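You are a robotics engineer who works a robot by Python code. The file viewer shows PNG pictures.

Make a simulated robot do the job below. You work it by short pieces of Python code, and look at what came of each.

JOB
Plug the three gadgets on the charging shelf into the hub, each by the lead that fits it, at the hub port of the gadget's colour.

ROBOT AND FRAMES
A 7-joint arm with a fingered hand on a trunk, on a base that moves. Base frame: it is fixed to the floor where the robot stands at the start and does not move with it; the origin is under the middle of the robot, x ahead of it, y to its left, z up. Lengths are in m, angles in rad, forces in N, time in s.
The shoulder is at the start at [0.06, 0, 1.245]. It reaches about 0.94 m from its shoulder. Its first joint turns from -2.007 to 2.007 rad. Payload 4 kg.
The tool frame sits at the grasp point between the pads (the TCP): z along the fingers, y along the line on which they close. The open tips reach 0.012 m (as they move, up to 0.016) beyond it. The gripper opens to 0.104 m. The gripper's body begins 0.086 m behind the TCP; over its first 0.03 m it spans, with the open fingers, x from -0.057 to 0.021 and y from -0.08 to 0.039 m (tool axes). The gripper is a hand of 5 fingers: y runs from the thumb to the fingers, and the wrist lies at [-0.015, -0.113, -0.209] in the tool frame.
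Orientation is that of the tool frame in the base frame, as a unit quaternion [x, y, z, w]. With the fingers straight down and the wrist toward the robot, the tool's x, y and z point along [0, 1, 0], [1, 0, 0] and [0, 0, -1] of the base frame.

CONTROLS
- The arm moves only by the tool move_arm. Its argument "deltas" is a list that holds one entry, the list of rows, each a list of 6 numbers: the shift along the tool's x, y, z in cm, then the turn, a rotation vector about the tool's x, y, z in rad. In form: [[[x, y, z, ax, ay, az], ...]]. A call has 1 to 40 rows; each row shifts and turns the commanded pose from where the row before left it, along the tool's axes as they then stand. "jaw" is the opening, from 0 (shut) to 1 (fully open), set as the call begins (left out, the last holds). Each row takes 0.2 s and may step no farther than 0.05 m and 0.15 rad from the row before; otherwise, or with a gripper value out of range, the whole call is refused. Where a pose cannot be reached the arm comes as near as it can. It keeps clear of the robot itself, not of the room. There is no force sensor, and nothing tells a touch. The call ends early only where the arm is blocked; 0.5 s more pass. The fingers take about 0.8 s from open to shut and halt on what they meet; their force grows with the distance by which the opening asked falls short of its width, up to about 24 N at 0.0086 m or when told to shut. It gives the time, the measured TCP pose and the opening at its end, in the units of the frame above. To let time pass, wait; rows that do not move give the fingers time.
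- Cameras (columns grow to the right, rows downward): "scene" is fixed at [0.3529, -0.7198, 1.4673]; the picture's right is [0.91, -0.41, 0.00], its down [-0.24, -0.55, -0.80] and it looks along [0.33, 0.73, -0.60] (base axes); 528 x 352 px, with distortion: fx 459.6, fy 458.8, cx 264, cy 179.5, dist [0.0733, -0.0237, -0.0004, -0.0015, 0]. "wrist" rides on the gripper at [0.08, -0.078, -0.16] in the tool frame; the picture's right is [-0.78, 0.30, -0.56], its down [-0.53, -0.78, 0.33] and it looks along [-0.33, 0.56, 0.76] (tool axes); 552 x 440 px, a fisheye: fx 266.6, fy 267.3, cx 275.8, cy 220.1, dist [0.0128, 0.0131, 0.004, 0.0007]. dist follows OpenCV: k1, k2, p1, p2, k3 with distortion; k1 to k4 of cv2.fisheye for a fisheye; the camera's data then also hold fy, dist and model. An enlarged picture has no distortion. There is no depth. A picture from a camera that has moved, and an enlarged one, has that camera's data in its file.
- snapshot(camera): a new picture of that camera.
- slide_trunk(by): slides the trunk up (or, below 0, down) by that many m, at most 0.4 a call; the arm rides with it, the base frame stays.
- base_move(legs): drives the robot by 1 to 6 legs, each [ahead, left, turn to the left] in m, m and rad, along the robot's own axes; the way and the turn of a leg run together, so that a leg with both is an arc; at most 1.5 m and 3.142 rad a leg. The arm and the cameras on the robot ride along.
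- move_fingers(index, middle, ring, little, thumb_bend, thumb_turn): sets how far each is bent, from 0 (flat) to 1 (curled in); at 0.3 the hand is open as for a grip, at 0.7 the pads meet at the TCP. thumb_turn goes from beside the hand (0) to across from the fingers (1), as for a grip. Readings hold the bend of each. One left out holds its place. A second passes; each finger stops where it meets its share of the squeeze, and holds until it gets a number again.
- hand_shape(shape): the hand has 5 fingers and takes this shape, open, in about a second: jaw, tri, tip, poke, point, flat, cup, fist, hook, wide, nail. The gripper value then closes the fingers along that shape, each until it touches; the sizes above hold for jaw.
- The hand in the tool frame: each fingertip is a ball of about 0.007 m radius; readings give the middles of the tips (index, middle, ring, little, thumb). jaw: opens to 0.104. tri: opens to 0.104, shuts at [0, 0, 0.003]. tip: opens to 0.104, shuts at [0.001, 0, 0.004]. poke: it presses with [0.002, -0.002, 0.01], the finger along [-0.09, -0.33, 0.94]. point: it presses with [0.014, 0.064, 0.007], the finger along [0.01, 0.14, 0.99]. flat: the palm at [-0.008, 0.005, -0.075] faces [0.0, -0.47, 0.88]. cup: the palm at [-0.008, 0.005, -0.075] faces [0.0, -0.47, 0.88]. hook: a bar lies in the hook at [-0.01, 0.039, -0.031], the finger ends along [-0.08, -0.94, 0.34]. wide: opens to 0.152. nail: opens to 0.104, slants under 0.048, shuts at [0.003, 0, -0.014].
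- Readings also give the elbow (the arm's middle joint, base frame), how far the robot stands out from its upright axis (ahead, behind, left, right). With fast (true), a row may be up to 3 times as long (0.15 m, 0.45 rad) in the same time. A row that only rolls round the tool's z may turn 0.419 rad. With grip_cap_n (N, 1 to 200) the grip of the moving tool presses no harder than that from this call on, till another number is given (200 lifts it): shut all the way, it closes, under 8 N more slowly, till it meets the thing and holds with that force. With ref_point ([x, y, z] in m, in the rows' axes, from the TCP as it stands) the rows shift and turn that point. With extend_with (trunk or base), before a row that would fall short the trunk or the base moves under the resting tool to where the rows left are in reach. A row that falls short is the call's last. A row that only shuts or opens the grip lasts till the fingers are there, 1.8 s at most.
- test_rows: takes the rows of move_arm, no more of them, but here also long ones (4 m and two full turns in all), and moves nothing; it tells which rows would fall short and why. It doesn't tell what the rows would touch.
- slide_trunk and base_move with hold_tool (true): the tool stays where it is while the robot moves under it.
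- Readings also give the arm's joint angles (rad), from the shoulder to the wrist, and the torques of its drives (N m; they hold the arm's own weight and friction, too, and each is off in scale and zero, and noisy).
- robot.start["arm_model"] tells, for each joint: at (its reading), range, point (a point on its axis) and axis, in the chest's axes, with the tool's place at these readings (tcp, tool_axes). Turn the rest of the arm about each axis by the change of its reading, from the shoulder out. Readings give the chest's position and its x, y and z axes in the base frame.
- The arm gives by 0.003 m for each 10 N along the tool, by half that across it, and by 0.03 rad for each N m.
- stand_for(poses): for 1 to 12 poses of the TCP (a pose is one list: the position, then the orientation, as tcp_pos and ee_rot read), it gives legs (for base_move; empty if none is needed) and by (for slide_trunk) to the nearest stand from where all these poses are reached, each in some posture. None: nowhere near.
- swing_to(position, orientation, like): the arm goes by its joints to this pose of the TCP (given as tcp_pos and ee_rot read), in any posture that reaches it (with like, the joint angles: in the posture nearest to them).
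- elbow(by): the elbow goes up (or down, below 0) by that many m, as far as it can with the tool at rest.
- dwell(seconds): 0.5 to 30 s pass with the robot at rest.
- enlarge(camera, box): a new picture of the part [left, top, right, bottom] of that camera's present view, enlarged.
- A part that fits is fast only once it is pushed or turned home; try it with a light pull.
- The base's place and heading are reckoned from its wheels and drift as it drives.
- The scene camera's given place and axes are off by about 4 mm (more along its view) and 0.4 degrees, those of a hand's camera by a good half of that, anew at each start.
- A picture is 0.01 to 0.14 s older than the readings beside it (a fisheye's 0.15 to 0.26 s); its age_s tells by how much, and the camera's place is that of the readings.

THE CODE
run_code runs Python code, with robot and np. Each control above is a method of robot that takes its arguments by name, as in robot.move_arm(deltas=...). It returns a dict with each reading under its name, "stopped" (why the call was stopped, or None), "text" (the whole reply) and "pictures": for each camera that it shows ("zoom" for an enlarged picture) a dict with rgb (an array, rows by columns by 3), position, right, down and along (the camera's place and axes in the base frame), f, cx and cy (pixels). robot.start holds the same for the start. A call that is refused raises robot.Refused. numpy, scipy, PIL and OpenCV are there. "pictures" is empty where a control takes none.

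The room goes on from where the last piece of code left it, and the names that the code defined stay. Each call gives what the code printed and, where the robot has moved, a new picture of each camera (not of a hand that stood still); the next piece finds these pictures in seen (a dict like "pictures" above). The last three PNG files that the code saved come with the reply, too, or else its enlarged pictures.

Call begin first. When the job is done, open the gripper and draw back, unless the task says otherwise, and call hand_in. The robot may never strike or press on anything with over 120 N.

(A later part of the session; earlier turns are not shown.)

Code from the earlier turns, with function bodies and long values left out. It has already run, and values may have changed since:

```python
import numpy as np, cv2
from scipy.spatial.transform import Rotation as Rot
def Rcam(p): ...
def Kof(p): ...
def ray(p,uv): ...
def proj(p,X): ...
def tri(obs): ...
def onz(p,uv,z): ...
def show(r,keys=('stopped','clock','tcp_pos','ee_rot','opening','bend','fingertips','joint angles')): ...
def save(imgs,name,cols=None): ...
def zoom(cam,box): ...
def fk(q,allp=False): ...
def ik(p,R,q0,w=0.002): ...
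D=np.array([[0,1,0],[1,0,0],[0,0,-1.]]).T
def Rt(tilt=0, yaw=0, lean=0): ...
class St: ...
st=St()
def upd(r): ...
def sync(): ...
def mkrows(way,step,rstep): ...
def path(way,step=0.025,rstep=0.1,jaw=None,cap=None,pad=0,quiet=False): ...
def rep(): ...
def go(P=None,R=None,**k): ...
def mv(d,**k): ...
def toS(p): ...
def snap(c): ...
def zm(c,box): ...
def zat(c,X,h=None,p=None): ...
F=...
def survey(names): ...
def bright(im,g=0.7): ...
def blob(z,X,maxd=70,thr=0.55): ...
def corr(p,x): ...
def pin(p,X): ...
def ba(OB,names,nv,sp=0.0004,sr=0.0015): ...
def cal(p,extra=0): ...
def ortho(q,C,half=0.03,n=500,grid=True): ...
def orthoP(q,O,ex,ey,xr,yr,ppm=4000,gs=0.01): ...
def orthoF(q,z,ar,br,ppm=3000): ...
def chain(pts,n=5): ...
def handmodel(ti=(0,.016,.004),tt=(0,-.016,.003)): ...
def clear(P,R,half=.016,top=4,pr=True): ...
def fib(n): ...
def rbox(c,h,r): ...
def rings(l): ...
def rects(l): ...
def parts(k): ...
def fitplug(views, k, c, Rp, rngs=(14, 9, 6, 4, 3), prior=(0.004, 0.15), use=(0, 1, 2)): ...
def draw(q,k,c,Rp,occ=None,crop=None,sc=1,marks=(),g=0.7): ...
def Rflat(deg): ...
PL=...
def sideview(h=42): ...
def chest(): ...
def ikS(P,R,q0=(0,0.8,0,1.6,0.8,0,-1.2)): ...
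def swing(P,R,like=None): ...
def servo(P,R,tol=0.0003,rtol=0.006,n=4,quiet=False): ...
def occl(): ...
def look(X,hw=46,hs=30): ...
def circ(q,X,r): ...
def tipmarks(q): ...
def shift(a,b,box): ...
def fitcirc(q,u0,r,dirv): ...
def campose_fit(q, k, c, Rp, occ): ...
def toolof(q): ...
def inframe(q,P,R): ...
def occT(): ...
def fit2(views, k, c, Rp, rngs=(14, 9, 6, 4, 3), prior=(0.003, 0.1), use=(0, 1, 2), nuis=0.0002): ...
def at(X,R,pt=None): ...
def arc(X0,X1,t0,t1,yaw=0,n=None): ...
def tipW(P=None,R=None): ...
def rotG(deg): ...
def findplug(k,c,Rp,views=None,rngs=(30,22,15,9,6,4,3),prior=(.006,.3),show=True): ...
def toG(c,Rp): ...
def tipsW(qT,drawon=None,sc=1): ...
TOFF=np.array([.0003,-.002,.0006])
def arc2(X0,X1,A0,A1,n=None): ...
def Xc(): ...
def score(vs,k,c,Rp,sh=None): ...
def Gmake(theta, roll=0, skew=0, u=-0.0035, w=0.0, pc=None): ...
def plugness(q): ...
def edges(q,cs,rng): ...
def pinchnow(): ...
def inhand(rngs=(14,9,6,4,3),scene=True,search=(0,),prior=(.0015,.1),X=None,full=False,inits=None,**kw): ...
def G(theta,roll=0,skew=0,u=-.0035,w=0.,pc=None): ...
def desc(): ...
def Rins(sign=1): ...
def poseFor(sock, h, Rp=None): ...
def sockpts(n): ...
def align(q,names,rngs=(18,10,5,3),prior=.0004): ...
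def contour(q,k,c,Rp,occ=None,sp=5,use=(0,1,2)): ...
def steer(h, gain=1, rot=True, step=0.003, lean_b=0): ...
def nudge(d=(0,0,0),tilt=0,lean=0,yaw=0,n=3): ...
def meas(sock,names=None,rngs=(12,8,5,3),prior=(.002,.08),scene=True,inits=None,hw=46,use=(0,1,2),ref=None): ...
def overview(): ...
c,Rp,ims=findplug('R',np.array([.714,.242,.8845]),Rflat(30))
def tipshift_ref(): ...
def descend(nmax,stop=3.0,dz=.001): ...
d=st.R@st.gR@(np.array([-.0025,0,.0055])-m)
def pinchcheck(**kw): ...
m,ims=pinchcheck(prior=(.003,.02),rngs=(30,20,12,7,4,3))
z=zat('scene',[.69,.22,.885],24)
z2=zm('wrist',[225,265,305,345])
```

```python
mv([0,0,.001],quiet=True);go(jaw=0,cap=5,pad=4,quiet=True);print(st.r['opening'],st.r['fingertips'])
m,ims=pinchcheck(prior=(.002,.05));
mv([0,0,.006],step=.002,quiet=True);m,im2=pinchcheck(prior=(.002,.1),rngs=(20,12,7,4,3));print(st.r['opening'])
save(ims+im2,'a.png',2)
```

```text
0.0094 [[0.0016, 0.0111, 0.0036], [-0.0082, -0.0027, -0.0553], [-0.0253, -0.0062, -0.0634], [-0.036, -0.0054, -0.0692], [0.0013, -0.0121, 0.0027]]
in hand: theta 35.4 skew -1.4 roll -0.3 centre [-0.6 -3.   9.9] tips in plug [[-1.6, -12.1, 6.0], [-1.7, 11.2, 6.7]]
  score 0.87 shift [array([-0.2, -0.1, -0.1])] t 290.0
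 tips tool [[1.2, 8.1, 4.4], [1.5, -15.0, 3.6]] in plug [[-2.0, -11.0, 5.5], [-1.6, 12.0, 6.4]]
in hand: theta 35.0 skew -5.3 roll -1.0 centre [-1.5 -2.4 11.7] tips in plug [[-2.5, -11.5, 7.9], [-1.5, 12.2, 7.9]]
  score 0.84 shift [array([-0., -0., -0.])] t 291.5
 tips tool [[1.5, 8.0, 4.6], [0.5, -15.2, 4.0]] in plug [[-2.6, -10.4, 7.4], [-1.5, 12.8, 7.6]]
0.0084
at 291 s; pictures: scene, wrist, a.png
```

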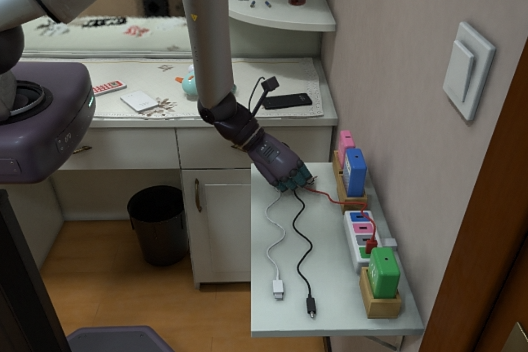

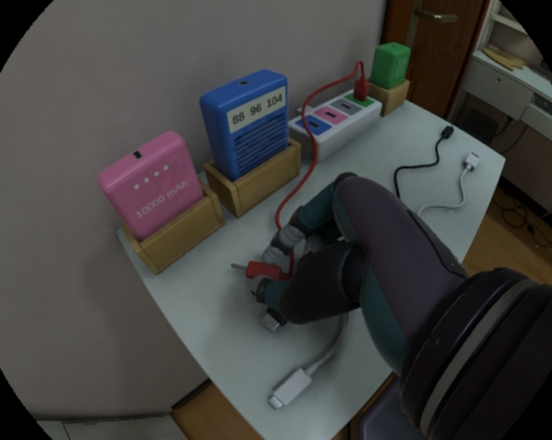

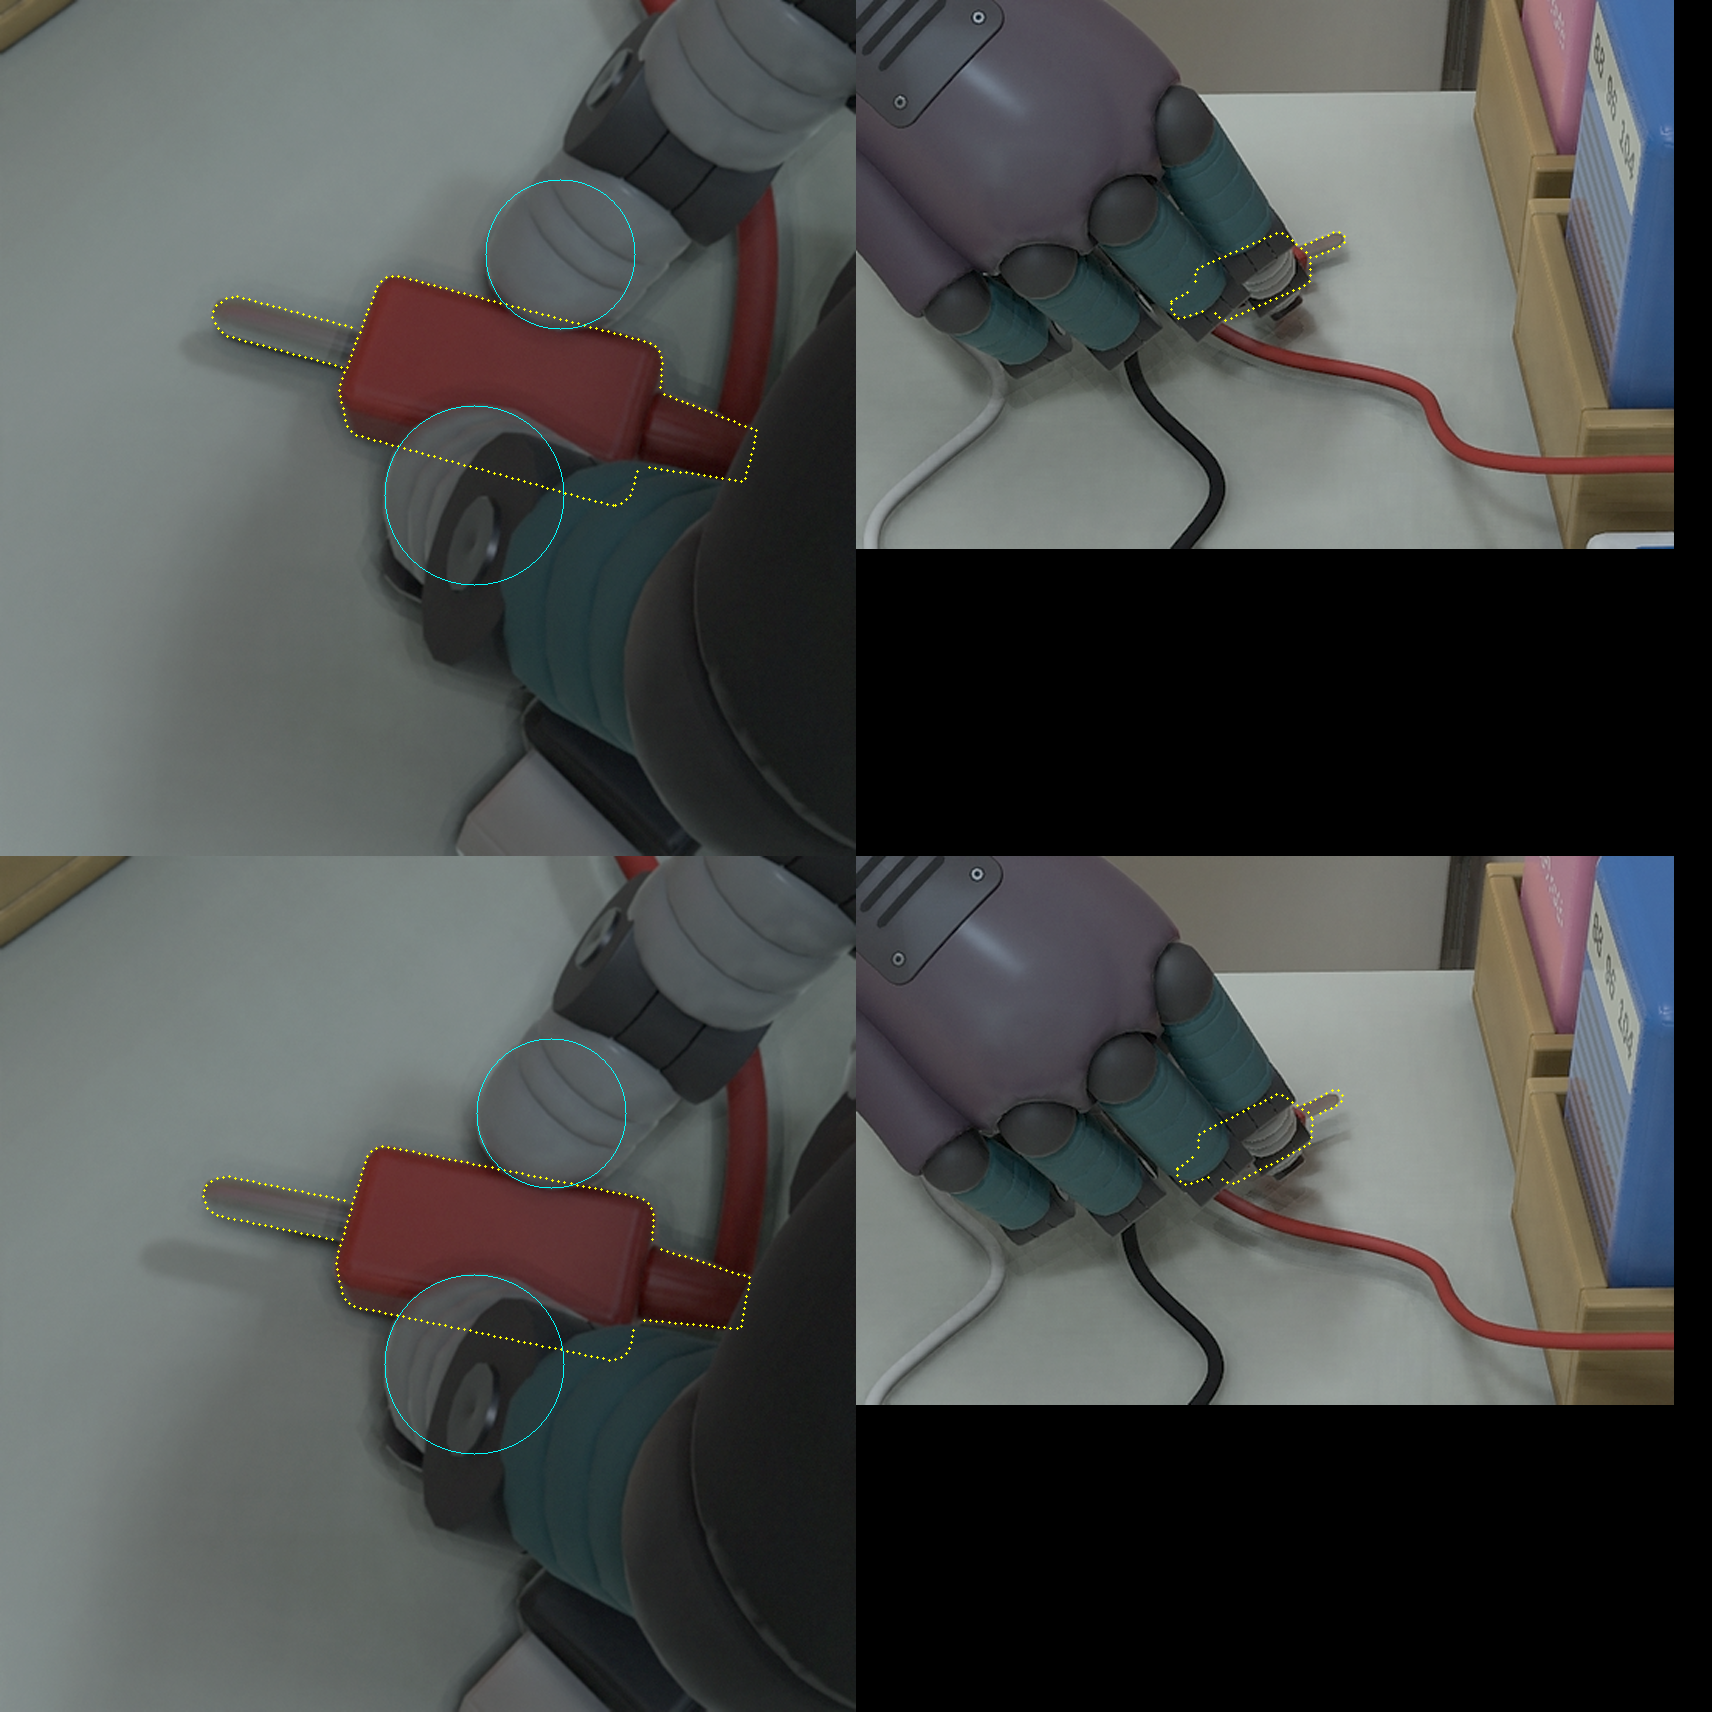

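```python
def plugPose(c,Rp):
    R=Rp@st.gR.T;return np.array(c)-R@st.gc,R
mv([0,0,.012],step=.003,quiet=True)
ck=PL['kA'][0]
R=Rt(38,0);P=ck+[0,0,.016]-R@st.gc
go(P,R,step=.005,rstep=.06)
m,ims=pinchcheck(prior=(.002,.1),rngs=(20,12,7,4,3));print(st.P+st.R@st.gc-ck,Rot.from_matrix(st.R@st.gR).as_euler('ZYX',degrees=True))
save(ims,'a.png',2)
```

```text
P [0.6874 0.2391 0.91  ] err mm [-0.2 -1.6 -0.3] rot deg [-0.02  0.3  -0.02] open 0.009 q [0.169, 1.073, 0.155, 1.946, -0.789, -0.703, 0.911]
in hand: theta 35.2 skew -3.3 roll -0.9 centre [-2.2 -1.5 13.3] tips in plug [[-2.6, -10.9, 8.8], [-3.5, 13.5, 9.2]]
  score 0.88 shift [array([0., 0., 0.])] t 297.2
 tips tool [[0.8, 8.3, 5.1], [0.6, -15.4, 4.2]] in plug [[-2.8, -9.8, 8.2], [-2.2, 13.9, 9.2]]
[ 0.0008 -0.0013  0.0141] [93.2516 -2.8301 -0.74  ]
at 297 s; pictures: scene, wrist, a.png
```

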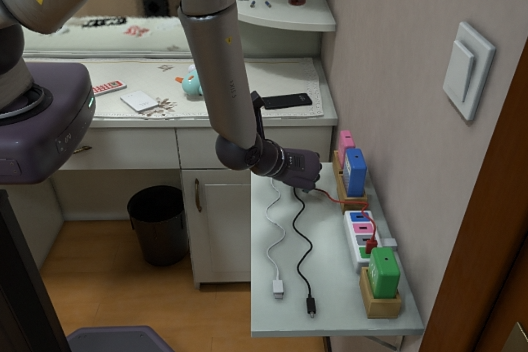

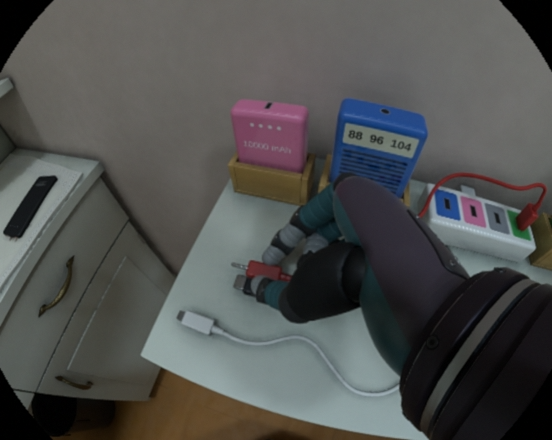

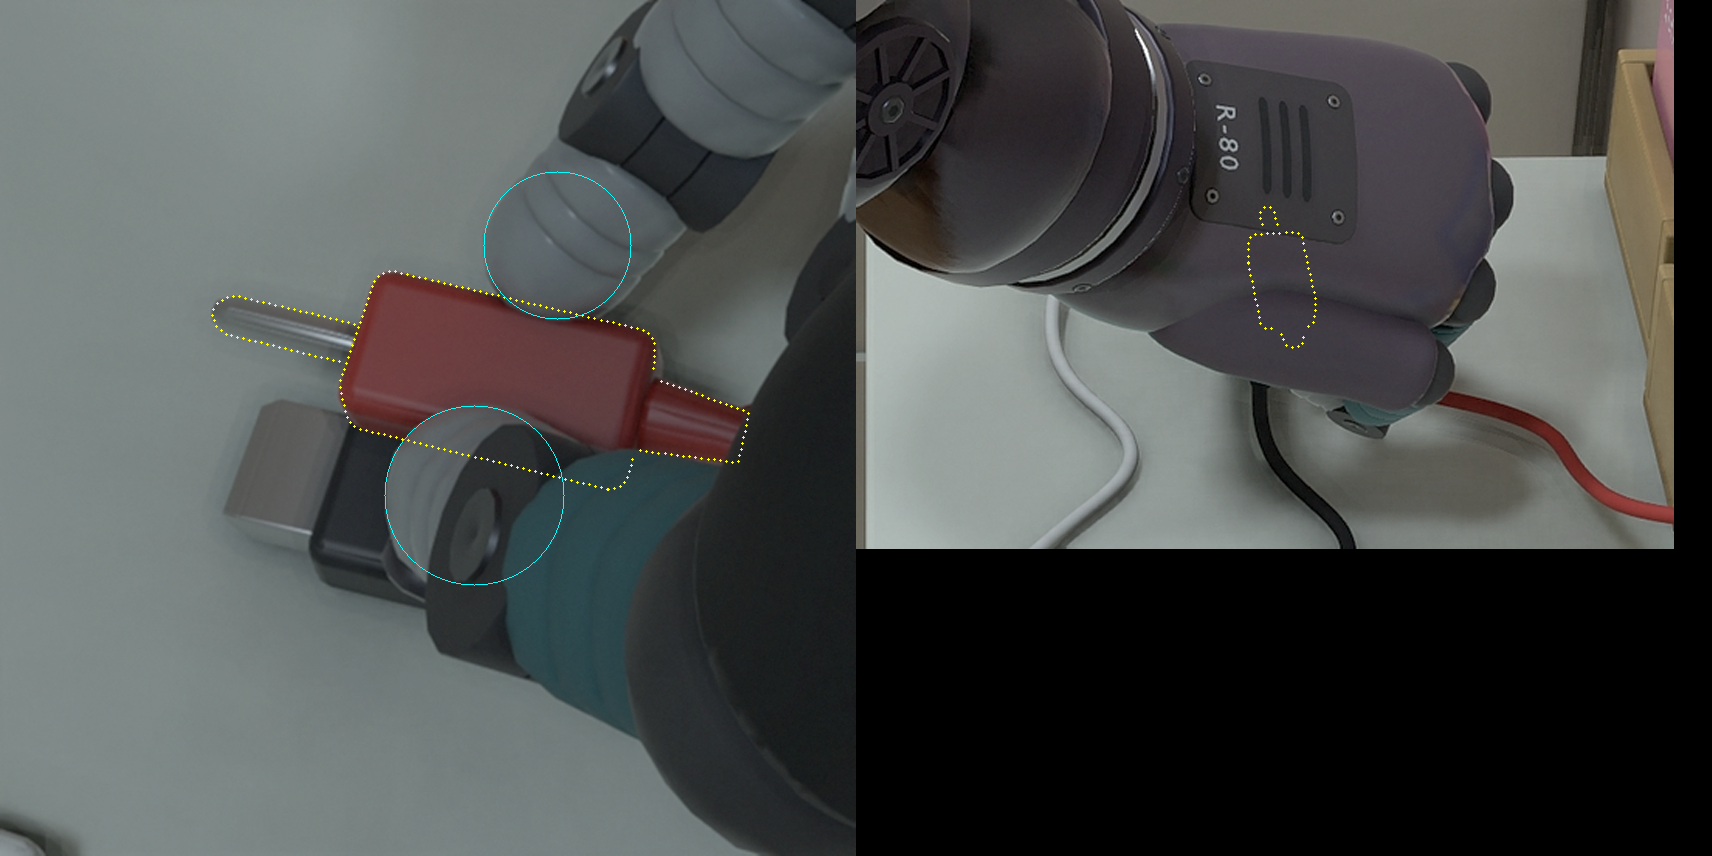

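```python
mv([0,.001,-.007],step=.002)
upd(robot.dwell(seconds=.5));q=cal(zat('wrist',ck+[0,0,.008]));o=occl()
P,R=toolof(q);red=P+R@(st.gc-.0035*np.array([-.4,.4,.82]));o=np.r_[o,np.c_[red+np.linspace(-.012,.02,7)[:,None]*(R@st.gR[:,0]),np.full(7,.008)]]
st.col='black';c2,R2,sh,e=fit2([(q,o,0)],'A',*PL['kA'],rngs=(20,12,7,4,3),prior=(.0008,.003));st.col='red'
print('black offset',c2-PL['kA'][0],'red rel black',red-c2)
im=draw(q,'A',c2,R2,None,sc=1.55);save([im],'a.png')
```

```text
P [0.6901 0.2413 0.9049] err mm [ 2.5 -0.4  1.6] rot deg [-0.02  0.3  -0.02] open 0.011 q [0.164, 1.093, 0.152, 1.936, -0.777, -0.71, 0.899]
black offset [-0.0021 -0.0006 -0.0006] red rel black [ 0.0045 -0.0008  0.0119]
at 299 s; pictures: scene, wrist, a.png
```

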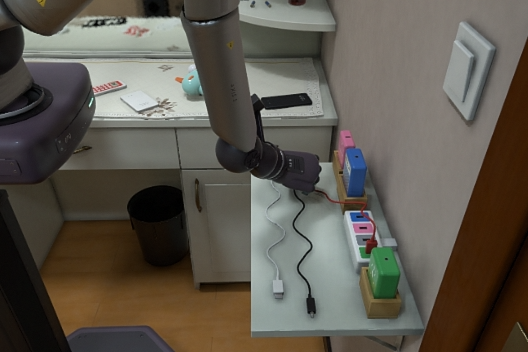

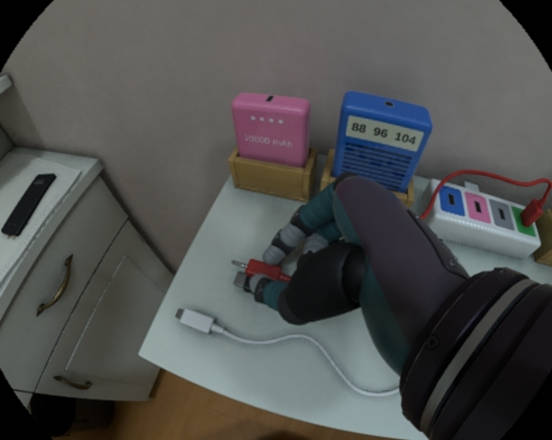

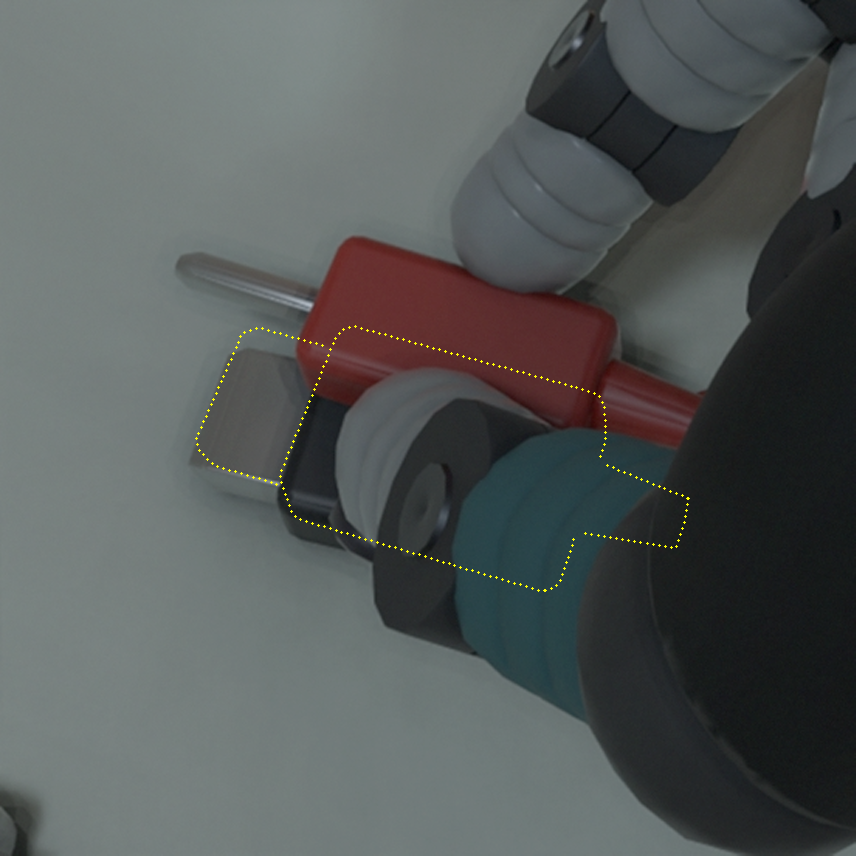

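```python
mv([0,0,.004],step=.002,quiet=True);mv([-.0065,0,0],step=.003)
upd(robot.dwell(seconds=.5));q=cal(zat('wrist',ck+[0,0,.008]))
save([ortho(q,[.683,.25,.8843],.03,700),ortho(q,[.683,.25,.8843+.013],.03,700)],'a.png')
```

```text
P [0.6823 0.2413 0.9069] err mm [ 1.2 -0.5 -0.4] rot deg [ 0.15  0.37 -0.1 ] open 0.0109 q [0.168, 1.079, 0.15, 1.962, -0.77, -0.721, 0.888]
at 302 s; pictures: scene, wrist, a.png
```

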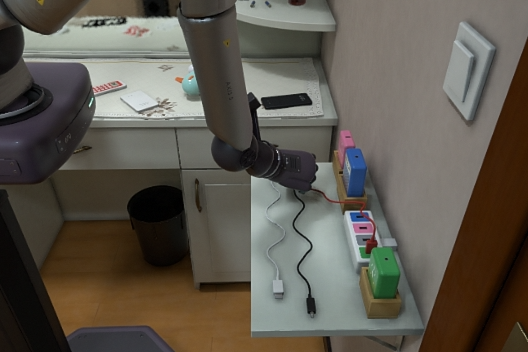

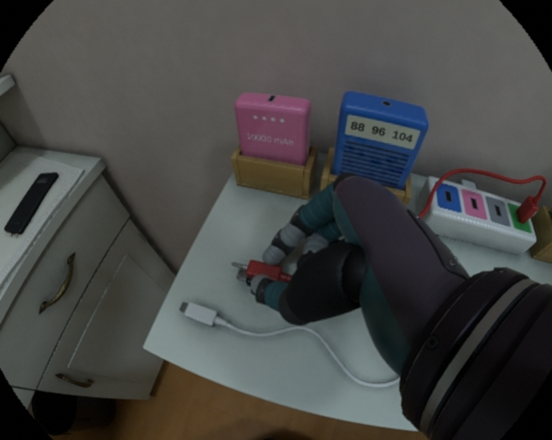

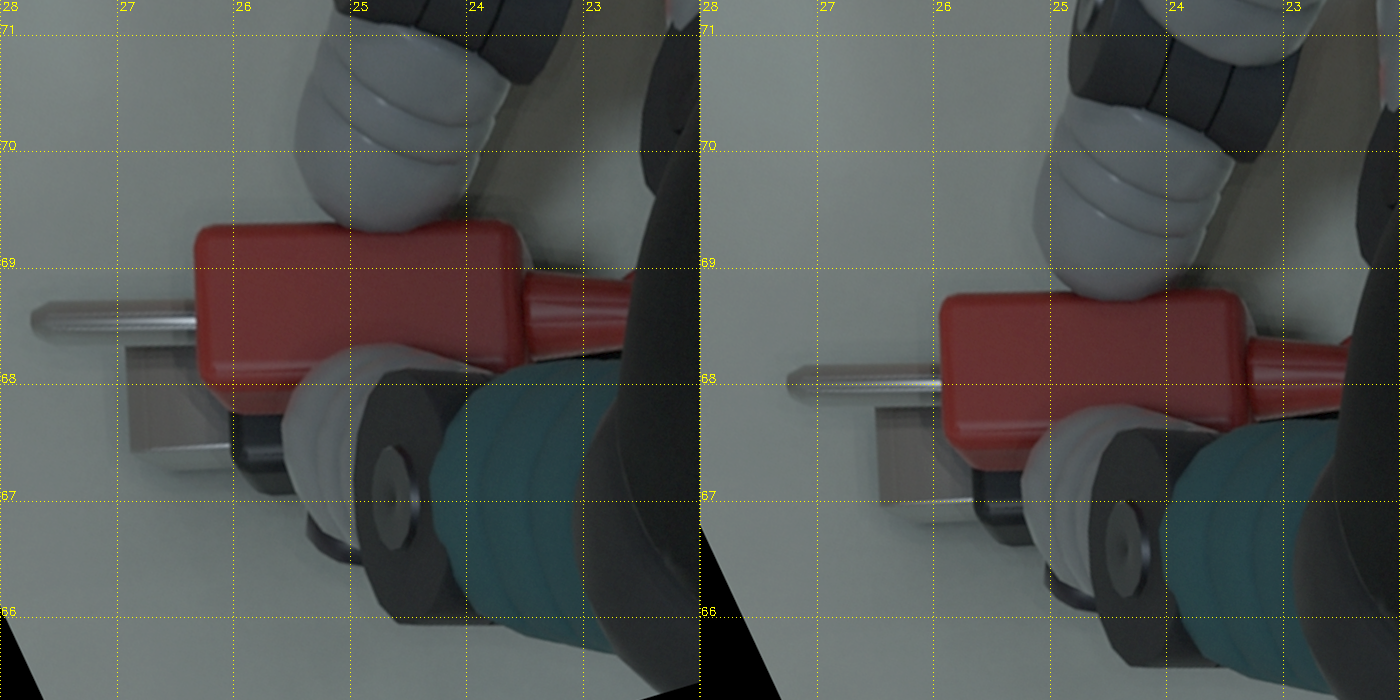

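```python
ims=[]
def oview(z,C=(.681,.25)):
    upd(robot.dwell(seconds=.5));q=cal(zat('wrist',[C[0],C[1],z]));print(st.P,st.r['opening']);return ortho(q,[C[0],C[1],z],.025,560)
mv([0,0,-.0055],step=.0015,quiet=True);ims.append(oview(.8933))
go(jaw=.16,pad=3,quiet=True);ims.append(oview(.8933))
mv([0,0,-.0045],step=.0015,quiet=True);ims.append(oview(.8933))
save(ims,'a.png',3)
```

```text
[0.6819 0.2421 0.9034] 0.011
[0.6819 0.2421 0.9034] 0.016
[0.683  0.2429 0.8981] 0.016
at 307 s; pictures: scene, wrist, a.png
```

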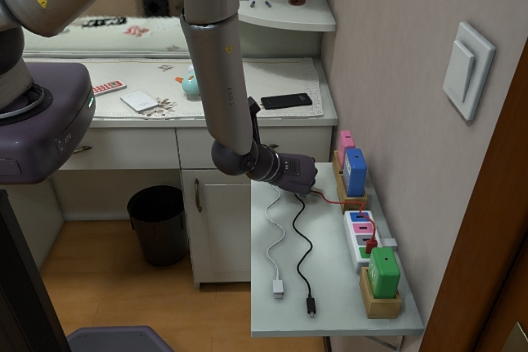

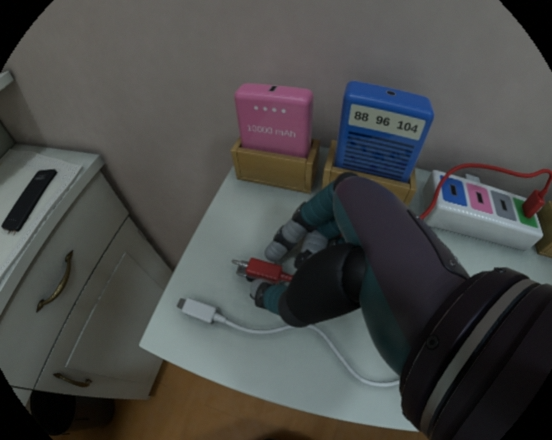

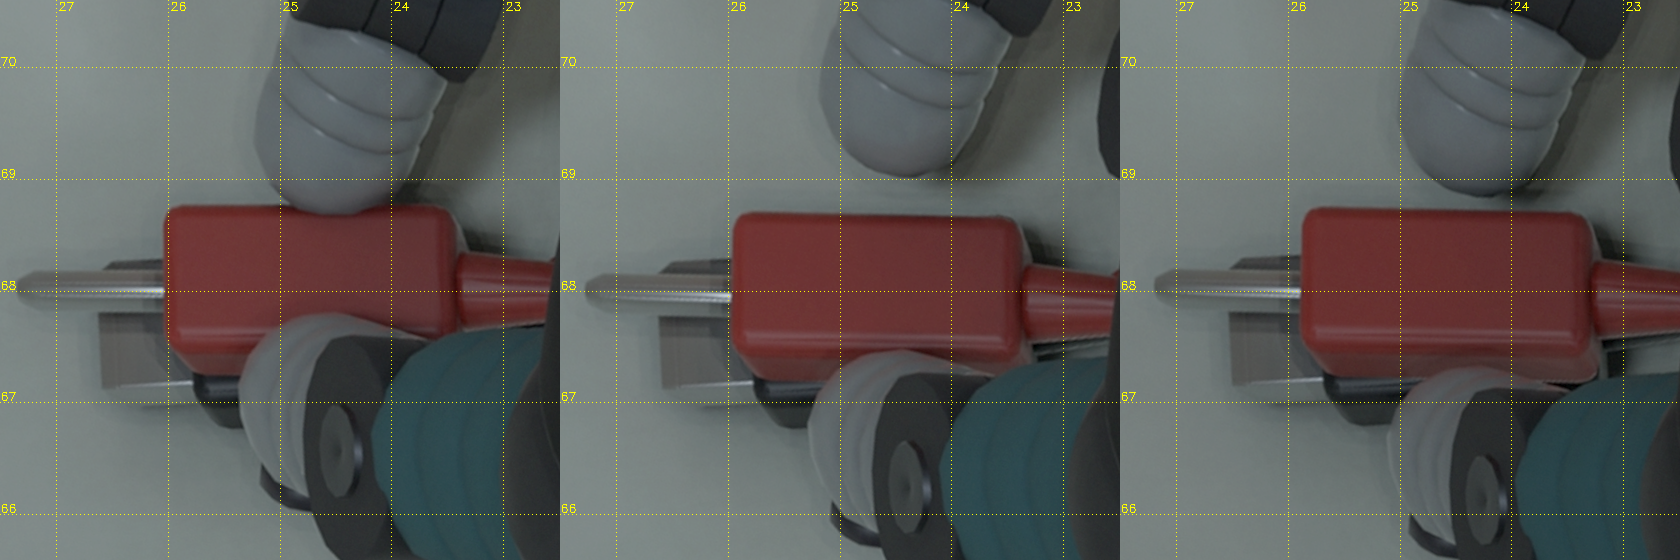

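```python
mv([0,.001,-.0012],step=.001,quiet=True);go(jaw=0,cap=8,pad=4,quiet=True);ims=[oview(.8933)]
mv([0,0,.012],step=.003,quiet=True);ims.append(oview(.9053));save(ims,'b.png')
PC=pinchnow();print(PC)
path(arc2(Xc(),[.69,.20,.96],(38,0),(0,0))+arc2([.69,.20,.96],[.70,.10,1.01],(0,0),(-52,0)),step=.012,pad=1)
ims=inhand(inits=[G(t,0,u=-.003) for t in(28,38,48)],rngs=(20,14,9,6,4,3),full=True,prior=(.003,.15))
save(ims,'a.png',2)
```

```text
[0.6826 0.2426 0.8966] 0.0093
[0.6818 0.2422 0.9083] 0.0093
[ 0.0004 -0.0013  0.0046]
P [0.7033 0.1025 1.0131] err mm [ 2.  -0.8 -0. ] rot deg [ 0.12  0.22 -0.15] open 0.0103 q [-1.229, 1.335, -1.107, 1.908, 0.01, 0.183, 0.445]
in hand: theta 36.7 skew -1.9 roll -2.6 centre [ 1.3 -2.4  5.1] tips in plug [[-0.6, 12.3, -0.2], [-0.7, -10.5, -1.6]]
  score 0.73 shift [array([-0.2,  0.7, -0.3])] t 317.0
at 317 s; pictures: scene, wrist, b.png, a.png
```

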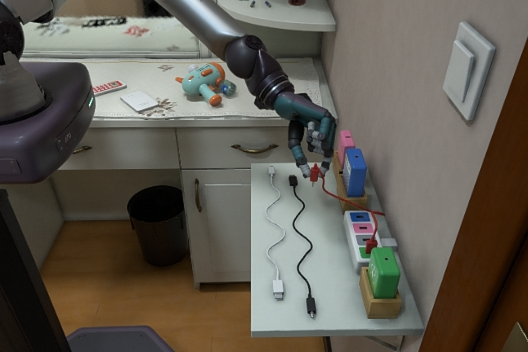

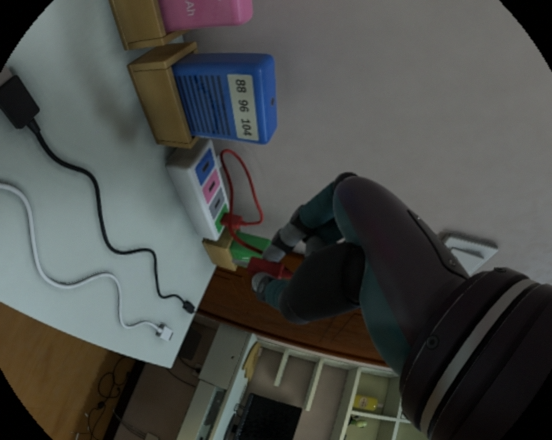

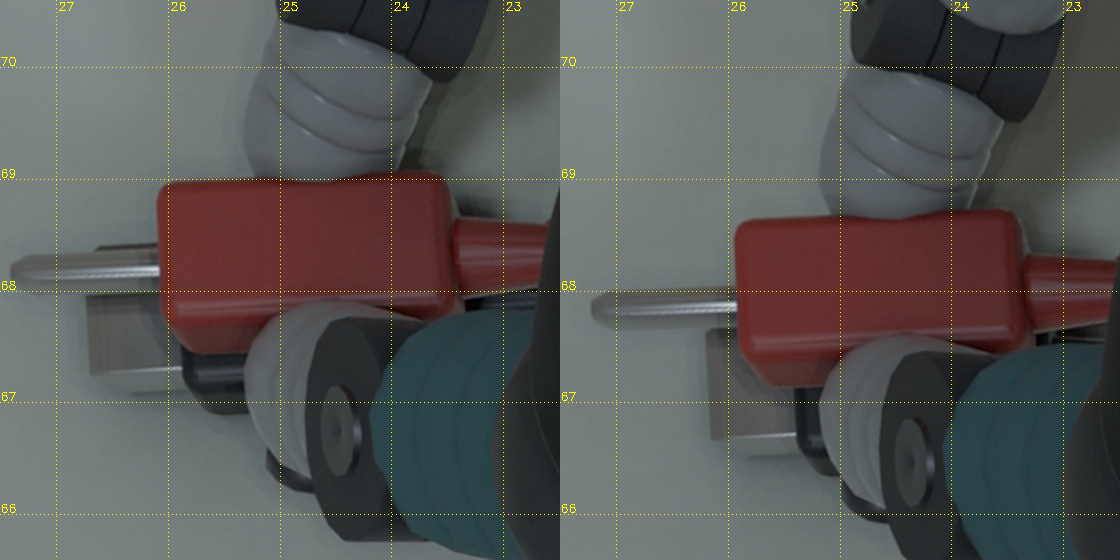

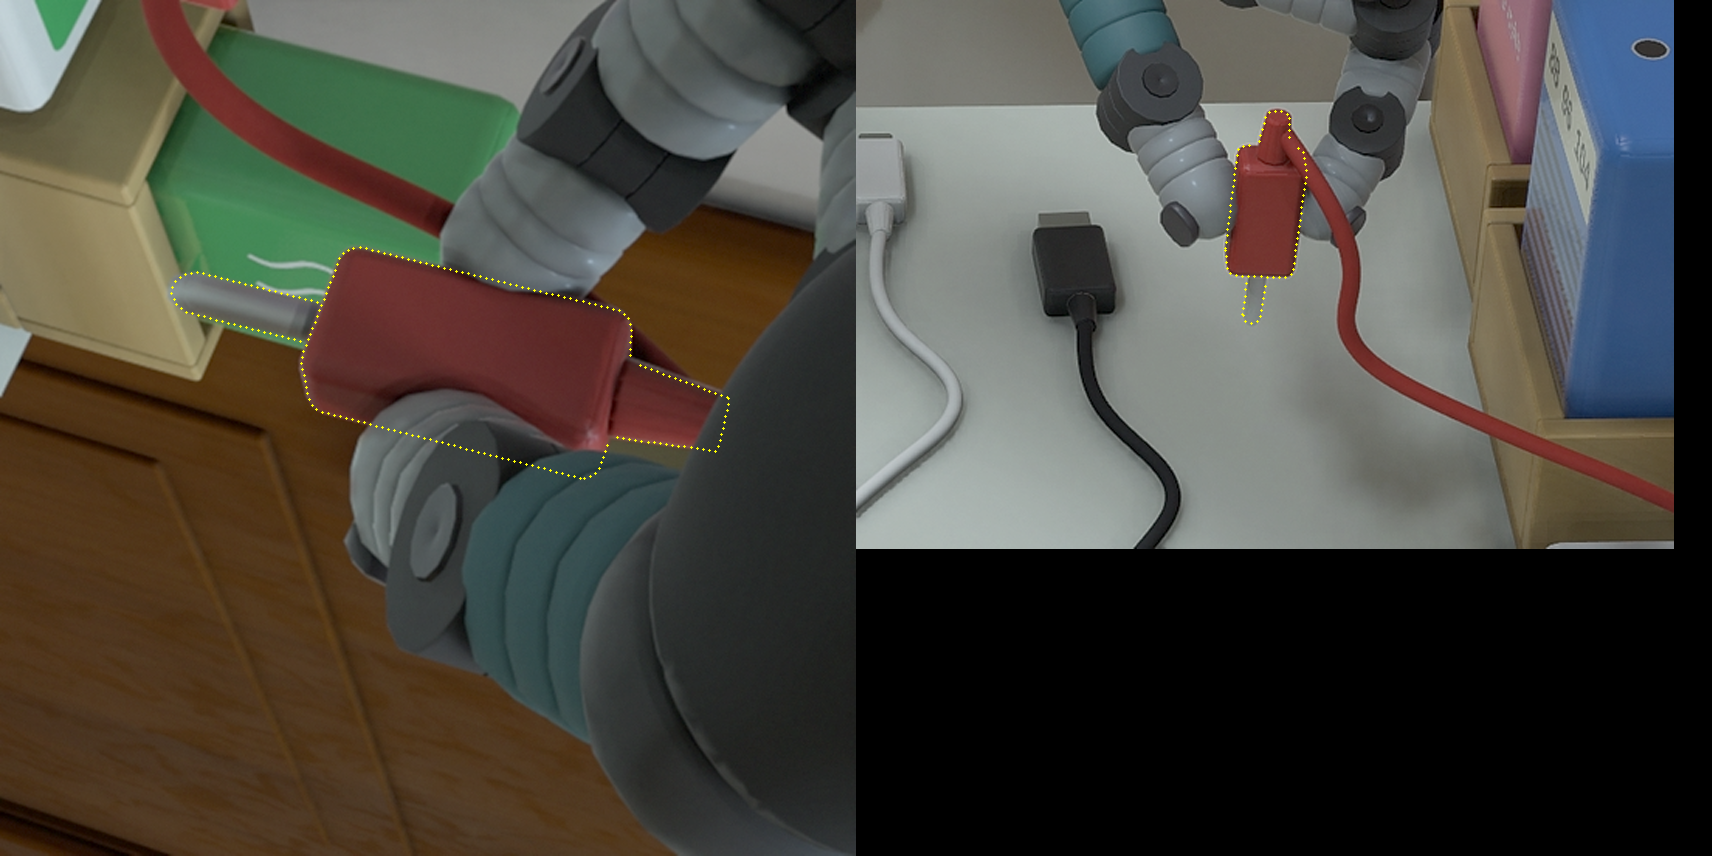

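```python
P,R=poseFor('sG',.02);clear(P+R@TOFF,R,.012);P2,_=poseFor('sG',-.0135);clear(P2+R@TOFF,R,.012,5);print(Rot.from_matrix(R@D.T).as_euler('ZXY',degrees=True),ikS(P2,R,st.r['joint angles']))
path([([.705,0.0,1.025],R),([.72,P[1],1.025],R)],step=.012,pad=1)
z=zm('scene',[290,130,450,330]);save([cv2.resize(bright(z['rgb']),None,fx=2,fy=2,interpolation=cv2.INTER_CUBIC)],'a.png')
```

```text
clear [(17.9, 'mid', 'wall'), (21.6, 'index', 'wall'), (23.7, 'ring', 'wall'), (29.0, 'palm', 'wall')]
 clear [(6.4, 'thumb', 'green'), (7.0, 'index', 'green'), (17.9, 'mid', 'wall'), (21.6, 'index', 'wall'), (23.7, 'ring', 'wall')]
[ -0.0066 -53.2431  -3.2167] (array([-0.6478,  1.3285, -0.9525,  1.7018,  0.6217, -0.2021, -0.4559]), np.float64(2.2101860111835095e-06), array([0.4946, 0.3159, 1.3289]))
P [ 0.7196 -0.0607  1.0241] err mm [-0.4  0.7 -0.9] rot deg [ 0.27  0.04 -0.03] open 0.0103 q [-0.85, 1.347, -1.134, 1.995, -0.086, -0.293, 0.347]
at 320 s; pictures: scene, wrist, a.png
```

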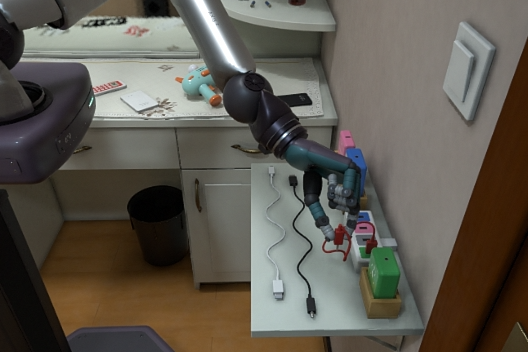

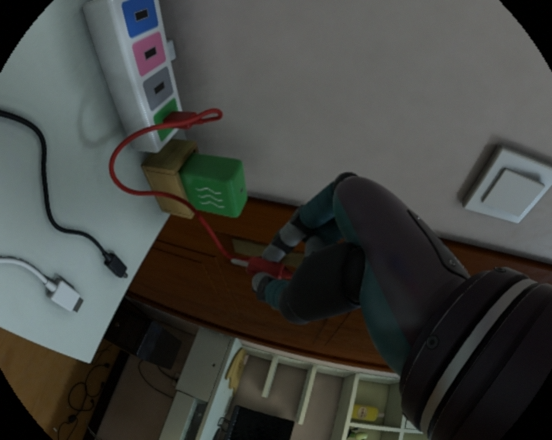

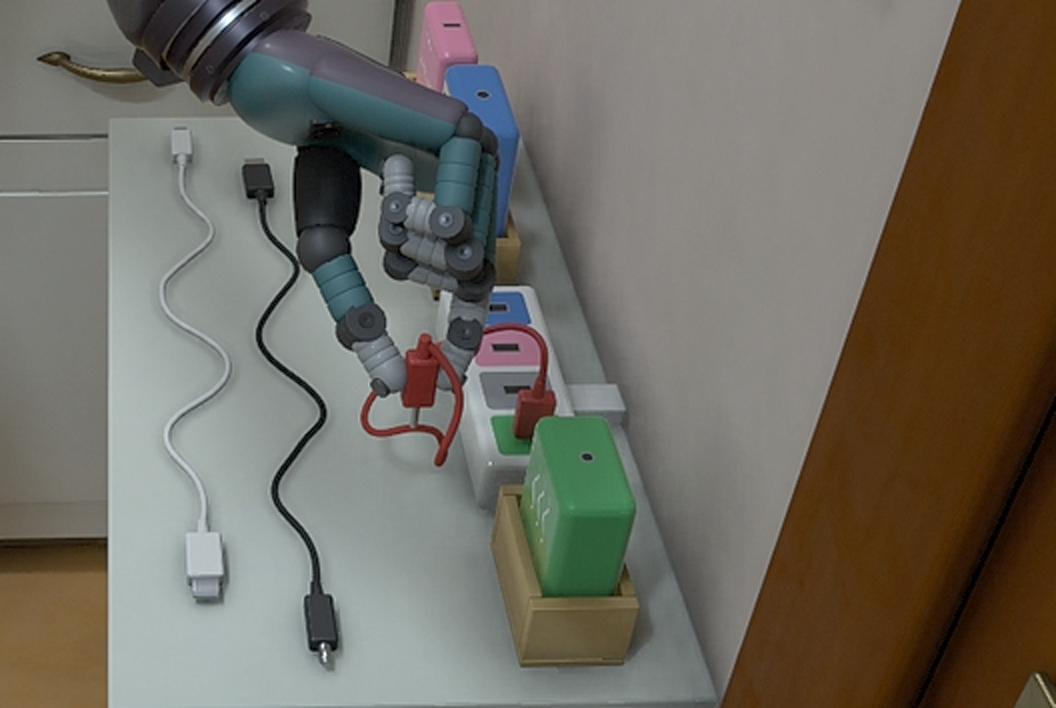

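```python
path([(P+[-.02,0,.003],R),(P,R)],step=.008,pad=1)
st.sign=1;ims=meas('sG');save(ims,'a.png')
z=zm('scene',[290,130,450,330]);save([cv2.resize(bright(z['rgb']),None,fx=2,fy=2,interpolation=cv2.INTER_CUBIC)],'b.png')
```

```text
P [ 0.792  -0.063   1.0219] err mm [-0.8 -1.6 -1.4] rot deg [ 0.27  0.04 -0.03] open 0.0103 q [-0.726, 1.351, -1.103, 1.735, -0.113, -0.141, 0.328]
tip-socket mm [ 0.33 -0.93 17.61] lean a,b [-0.1  1. ] yaw 1.9 | score 0.65 cam shift [-0.6 -0.5  0.6] n 32 open 0.0103 cmd z 1.0233 real z 1.0209
in hand: theta 35.8 skew -2.0 roll -0.5 centre [ 1.5 -2.4  4.8] tips in plug [[-0.6, 12.3, 0.6], [-0.6, -10.4, -1.6]]
at 323 s; pictures: scene, wrist, a.png, b.png
```

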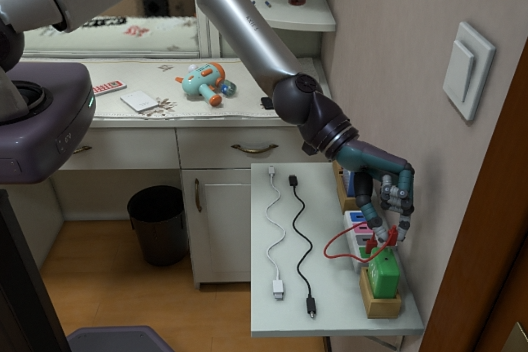

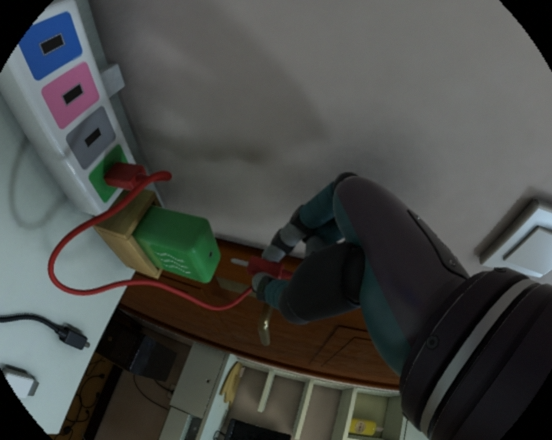

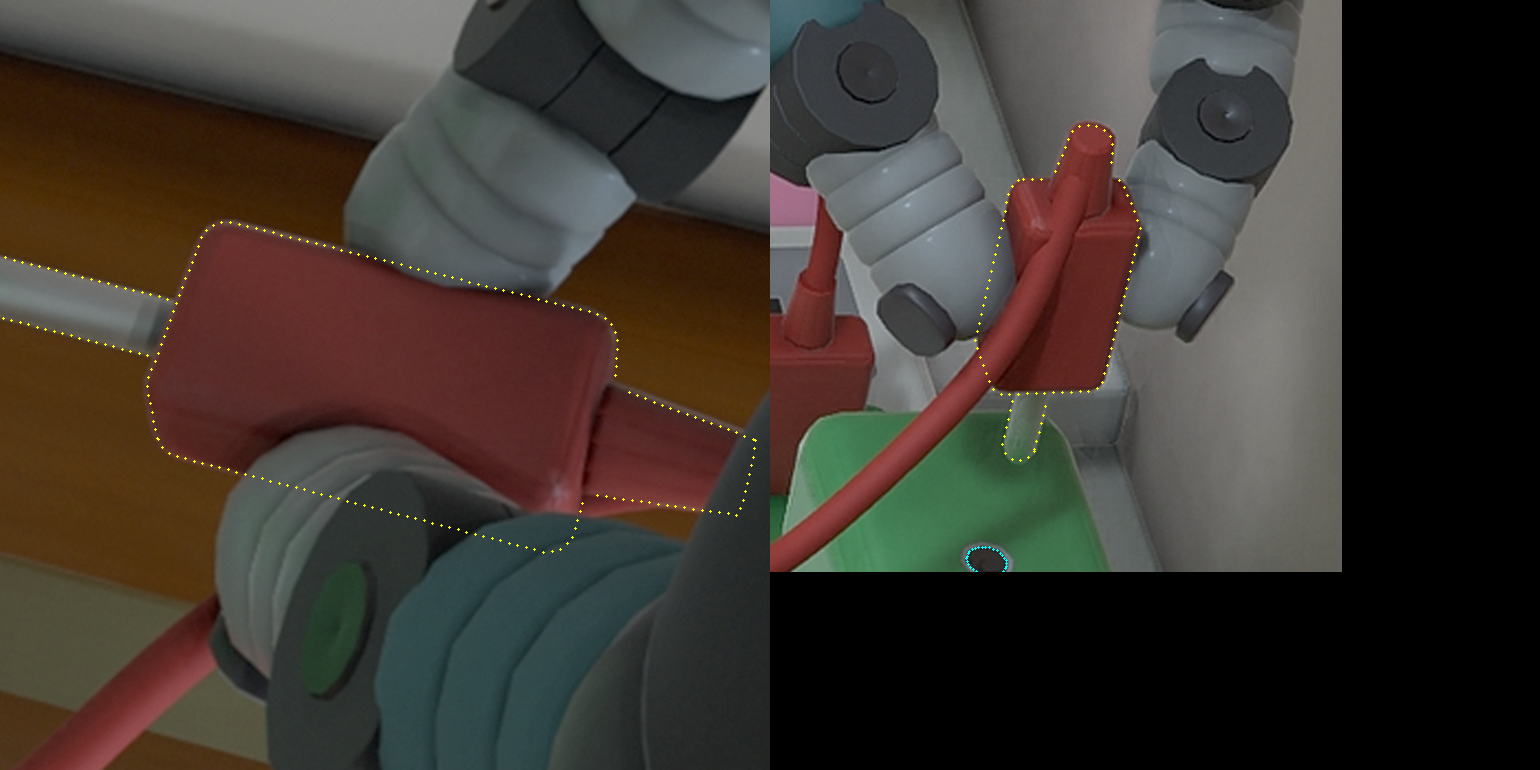

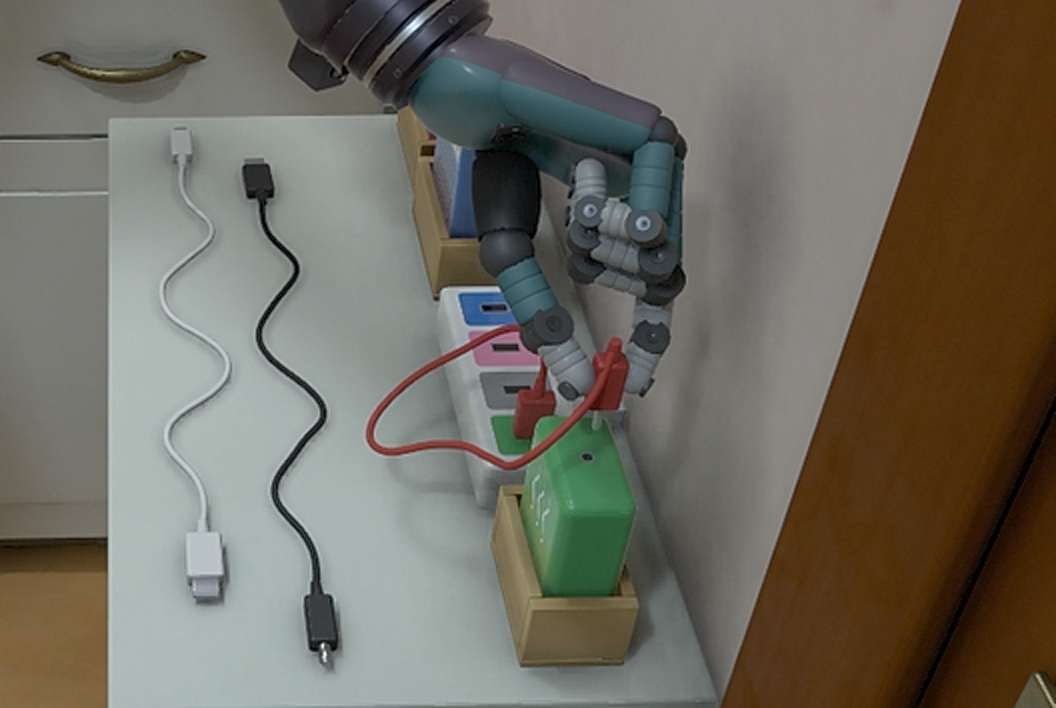

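```python
def view2(sock,sc=2.4):
    out=[]
    for i,q in enumerate(st.vsW):
        im=draw(q,st.k,st.wc,st.wR,None,sc=sc,marks=[sockpts(sock)[0]]);h=int((160 if i==0 else 120)*sc);u=(pin(q,(F[sock]+st.wc)/2)*sc).astype(int)
        im=np.pad(im,((h,h),(h,h),(0,0)));out.append(im[u[1]:u[1]+2*h,u[0]:u[0]+2*h])
    return out
st.zmin=F['sG'][2]-.0005
steer(.006);meas('sG');ims=view2('sG')
steer(.0015,rot=False,step=.0015);meas('sG',rngs=(8,5,3));ims+=view2('sG');save(ims,'a.png',2)
```

```text
tip-socket mm [-0.7   0.3   7.14] lean a,b [-0.2 -0.1] yaw 3.0 | score 0.67 cam shift [ 0.2 -0.   0.6] n 32 open 0.0103 cmd z 1.0116 real z 1.0104
in hand: theta 36.0 skew -1.9 roll 0.4 centre [ 1.3 -2.3  5.1] tips in plug [[-0.6, 12.2, 0.5], [-0.7, -10.5, -2.1]]
tip-socket mm [0.25 0.34 0.84] lean a,b [-0.2 -0.1] yaw 3.6 | score 0.69 cam shift [-1.2 -0.7  0.4] n 28 open 0.0103 cmd z 1.0060 real z 1.0042
in hand: theta 35.9 skew -1.9 roll 1.0 centre [ 1.1 -2.1  5.6] tips in plug [[-0.7, 12.0, 0.1], [-0.7, -10.7, -2.7]]
at 327 s; pictures: scene, wrist, a.png
```

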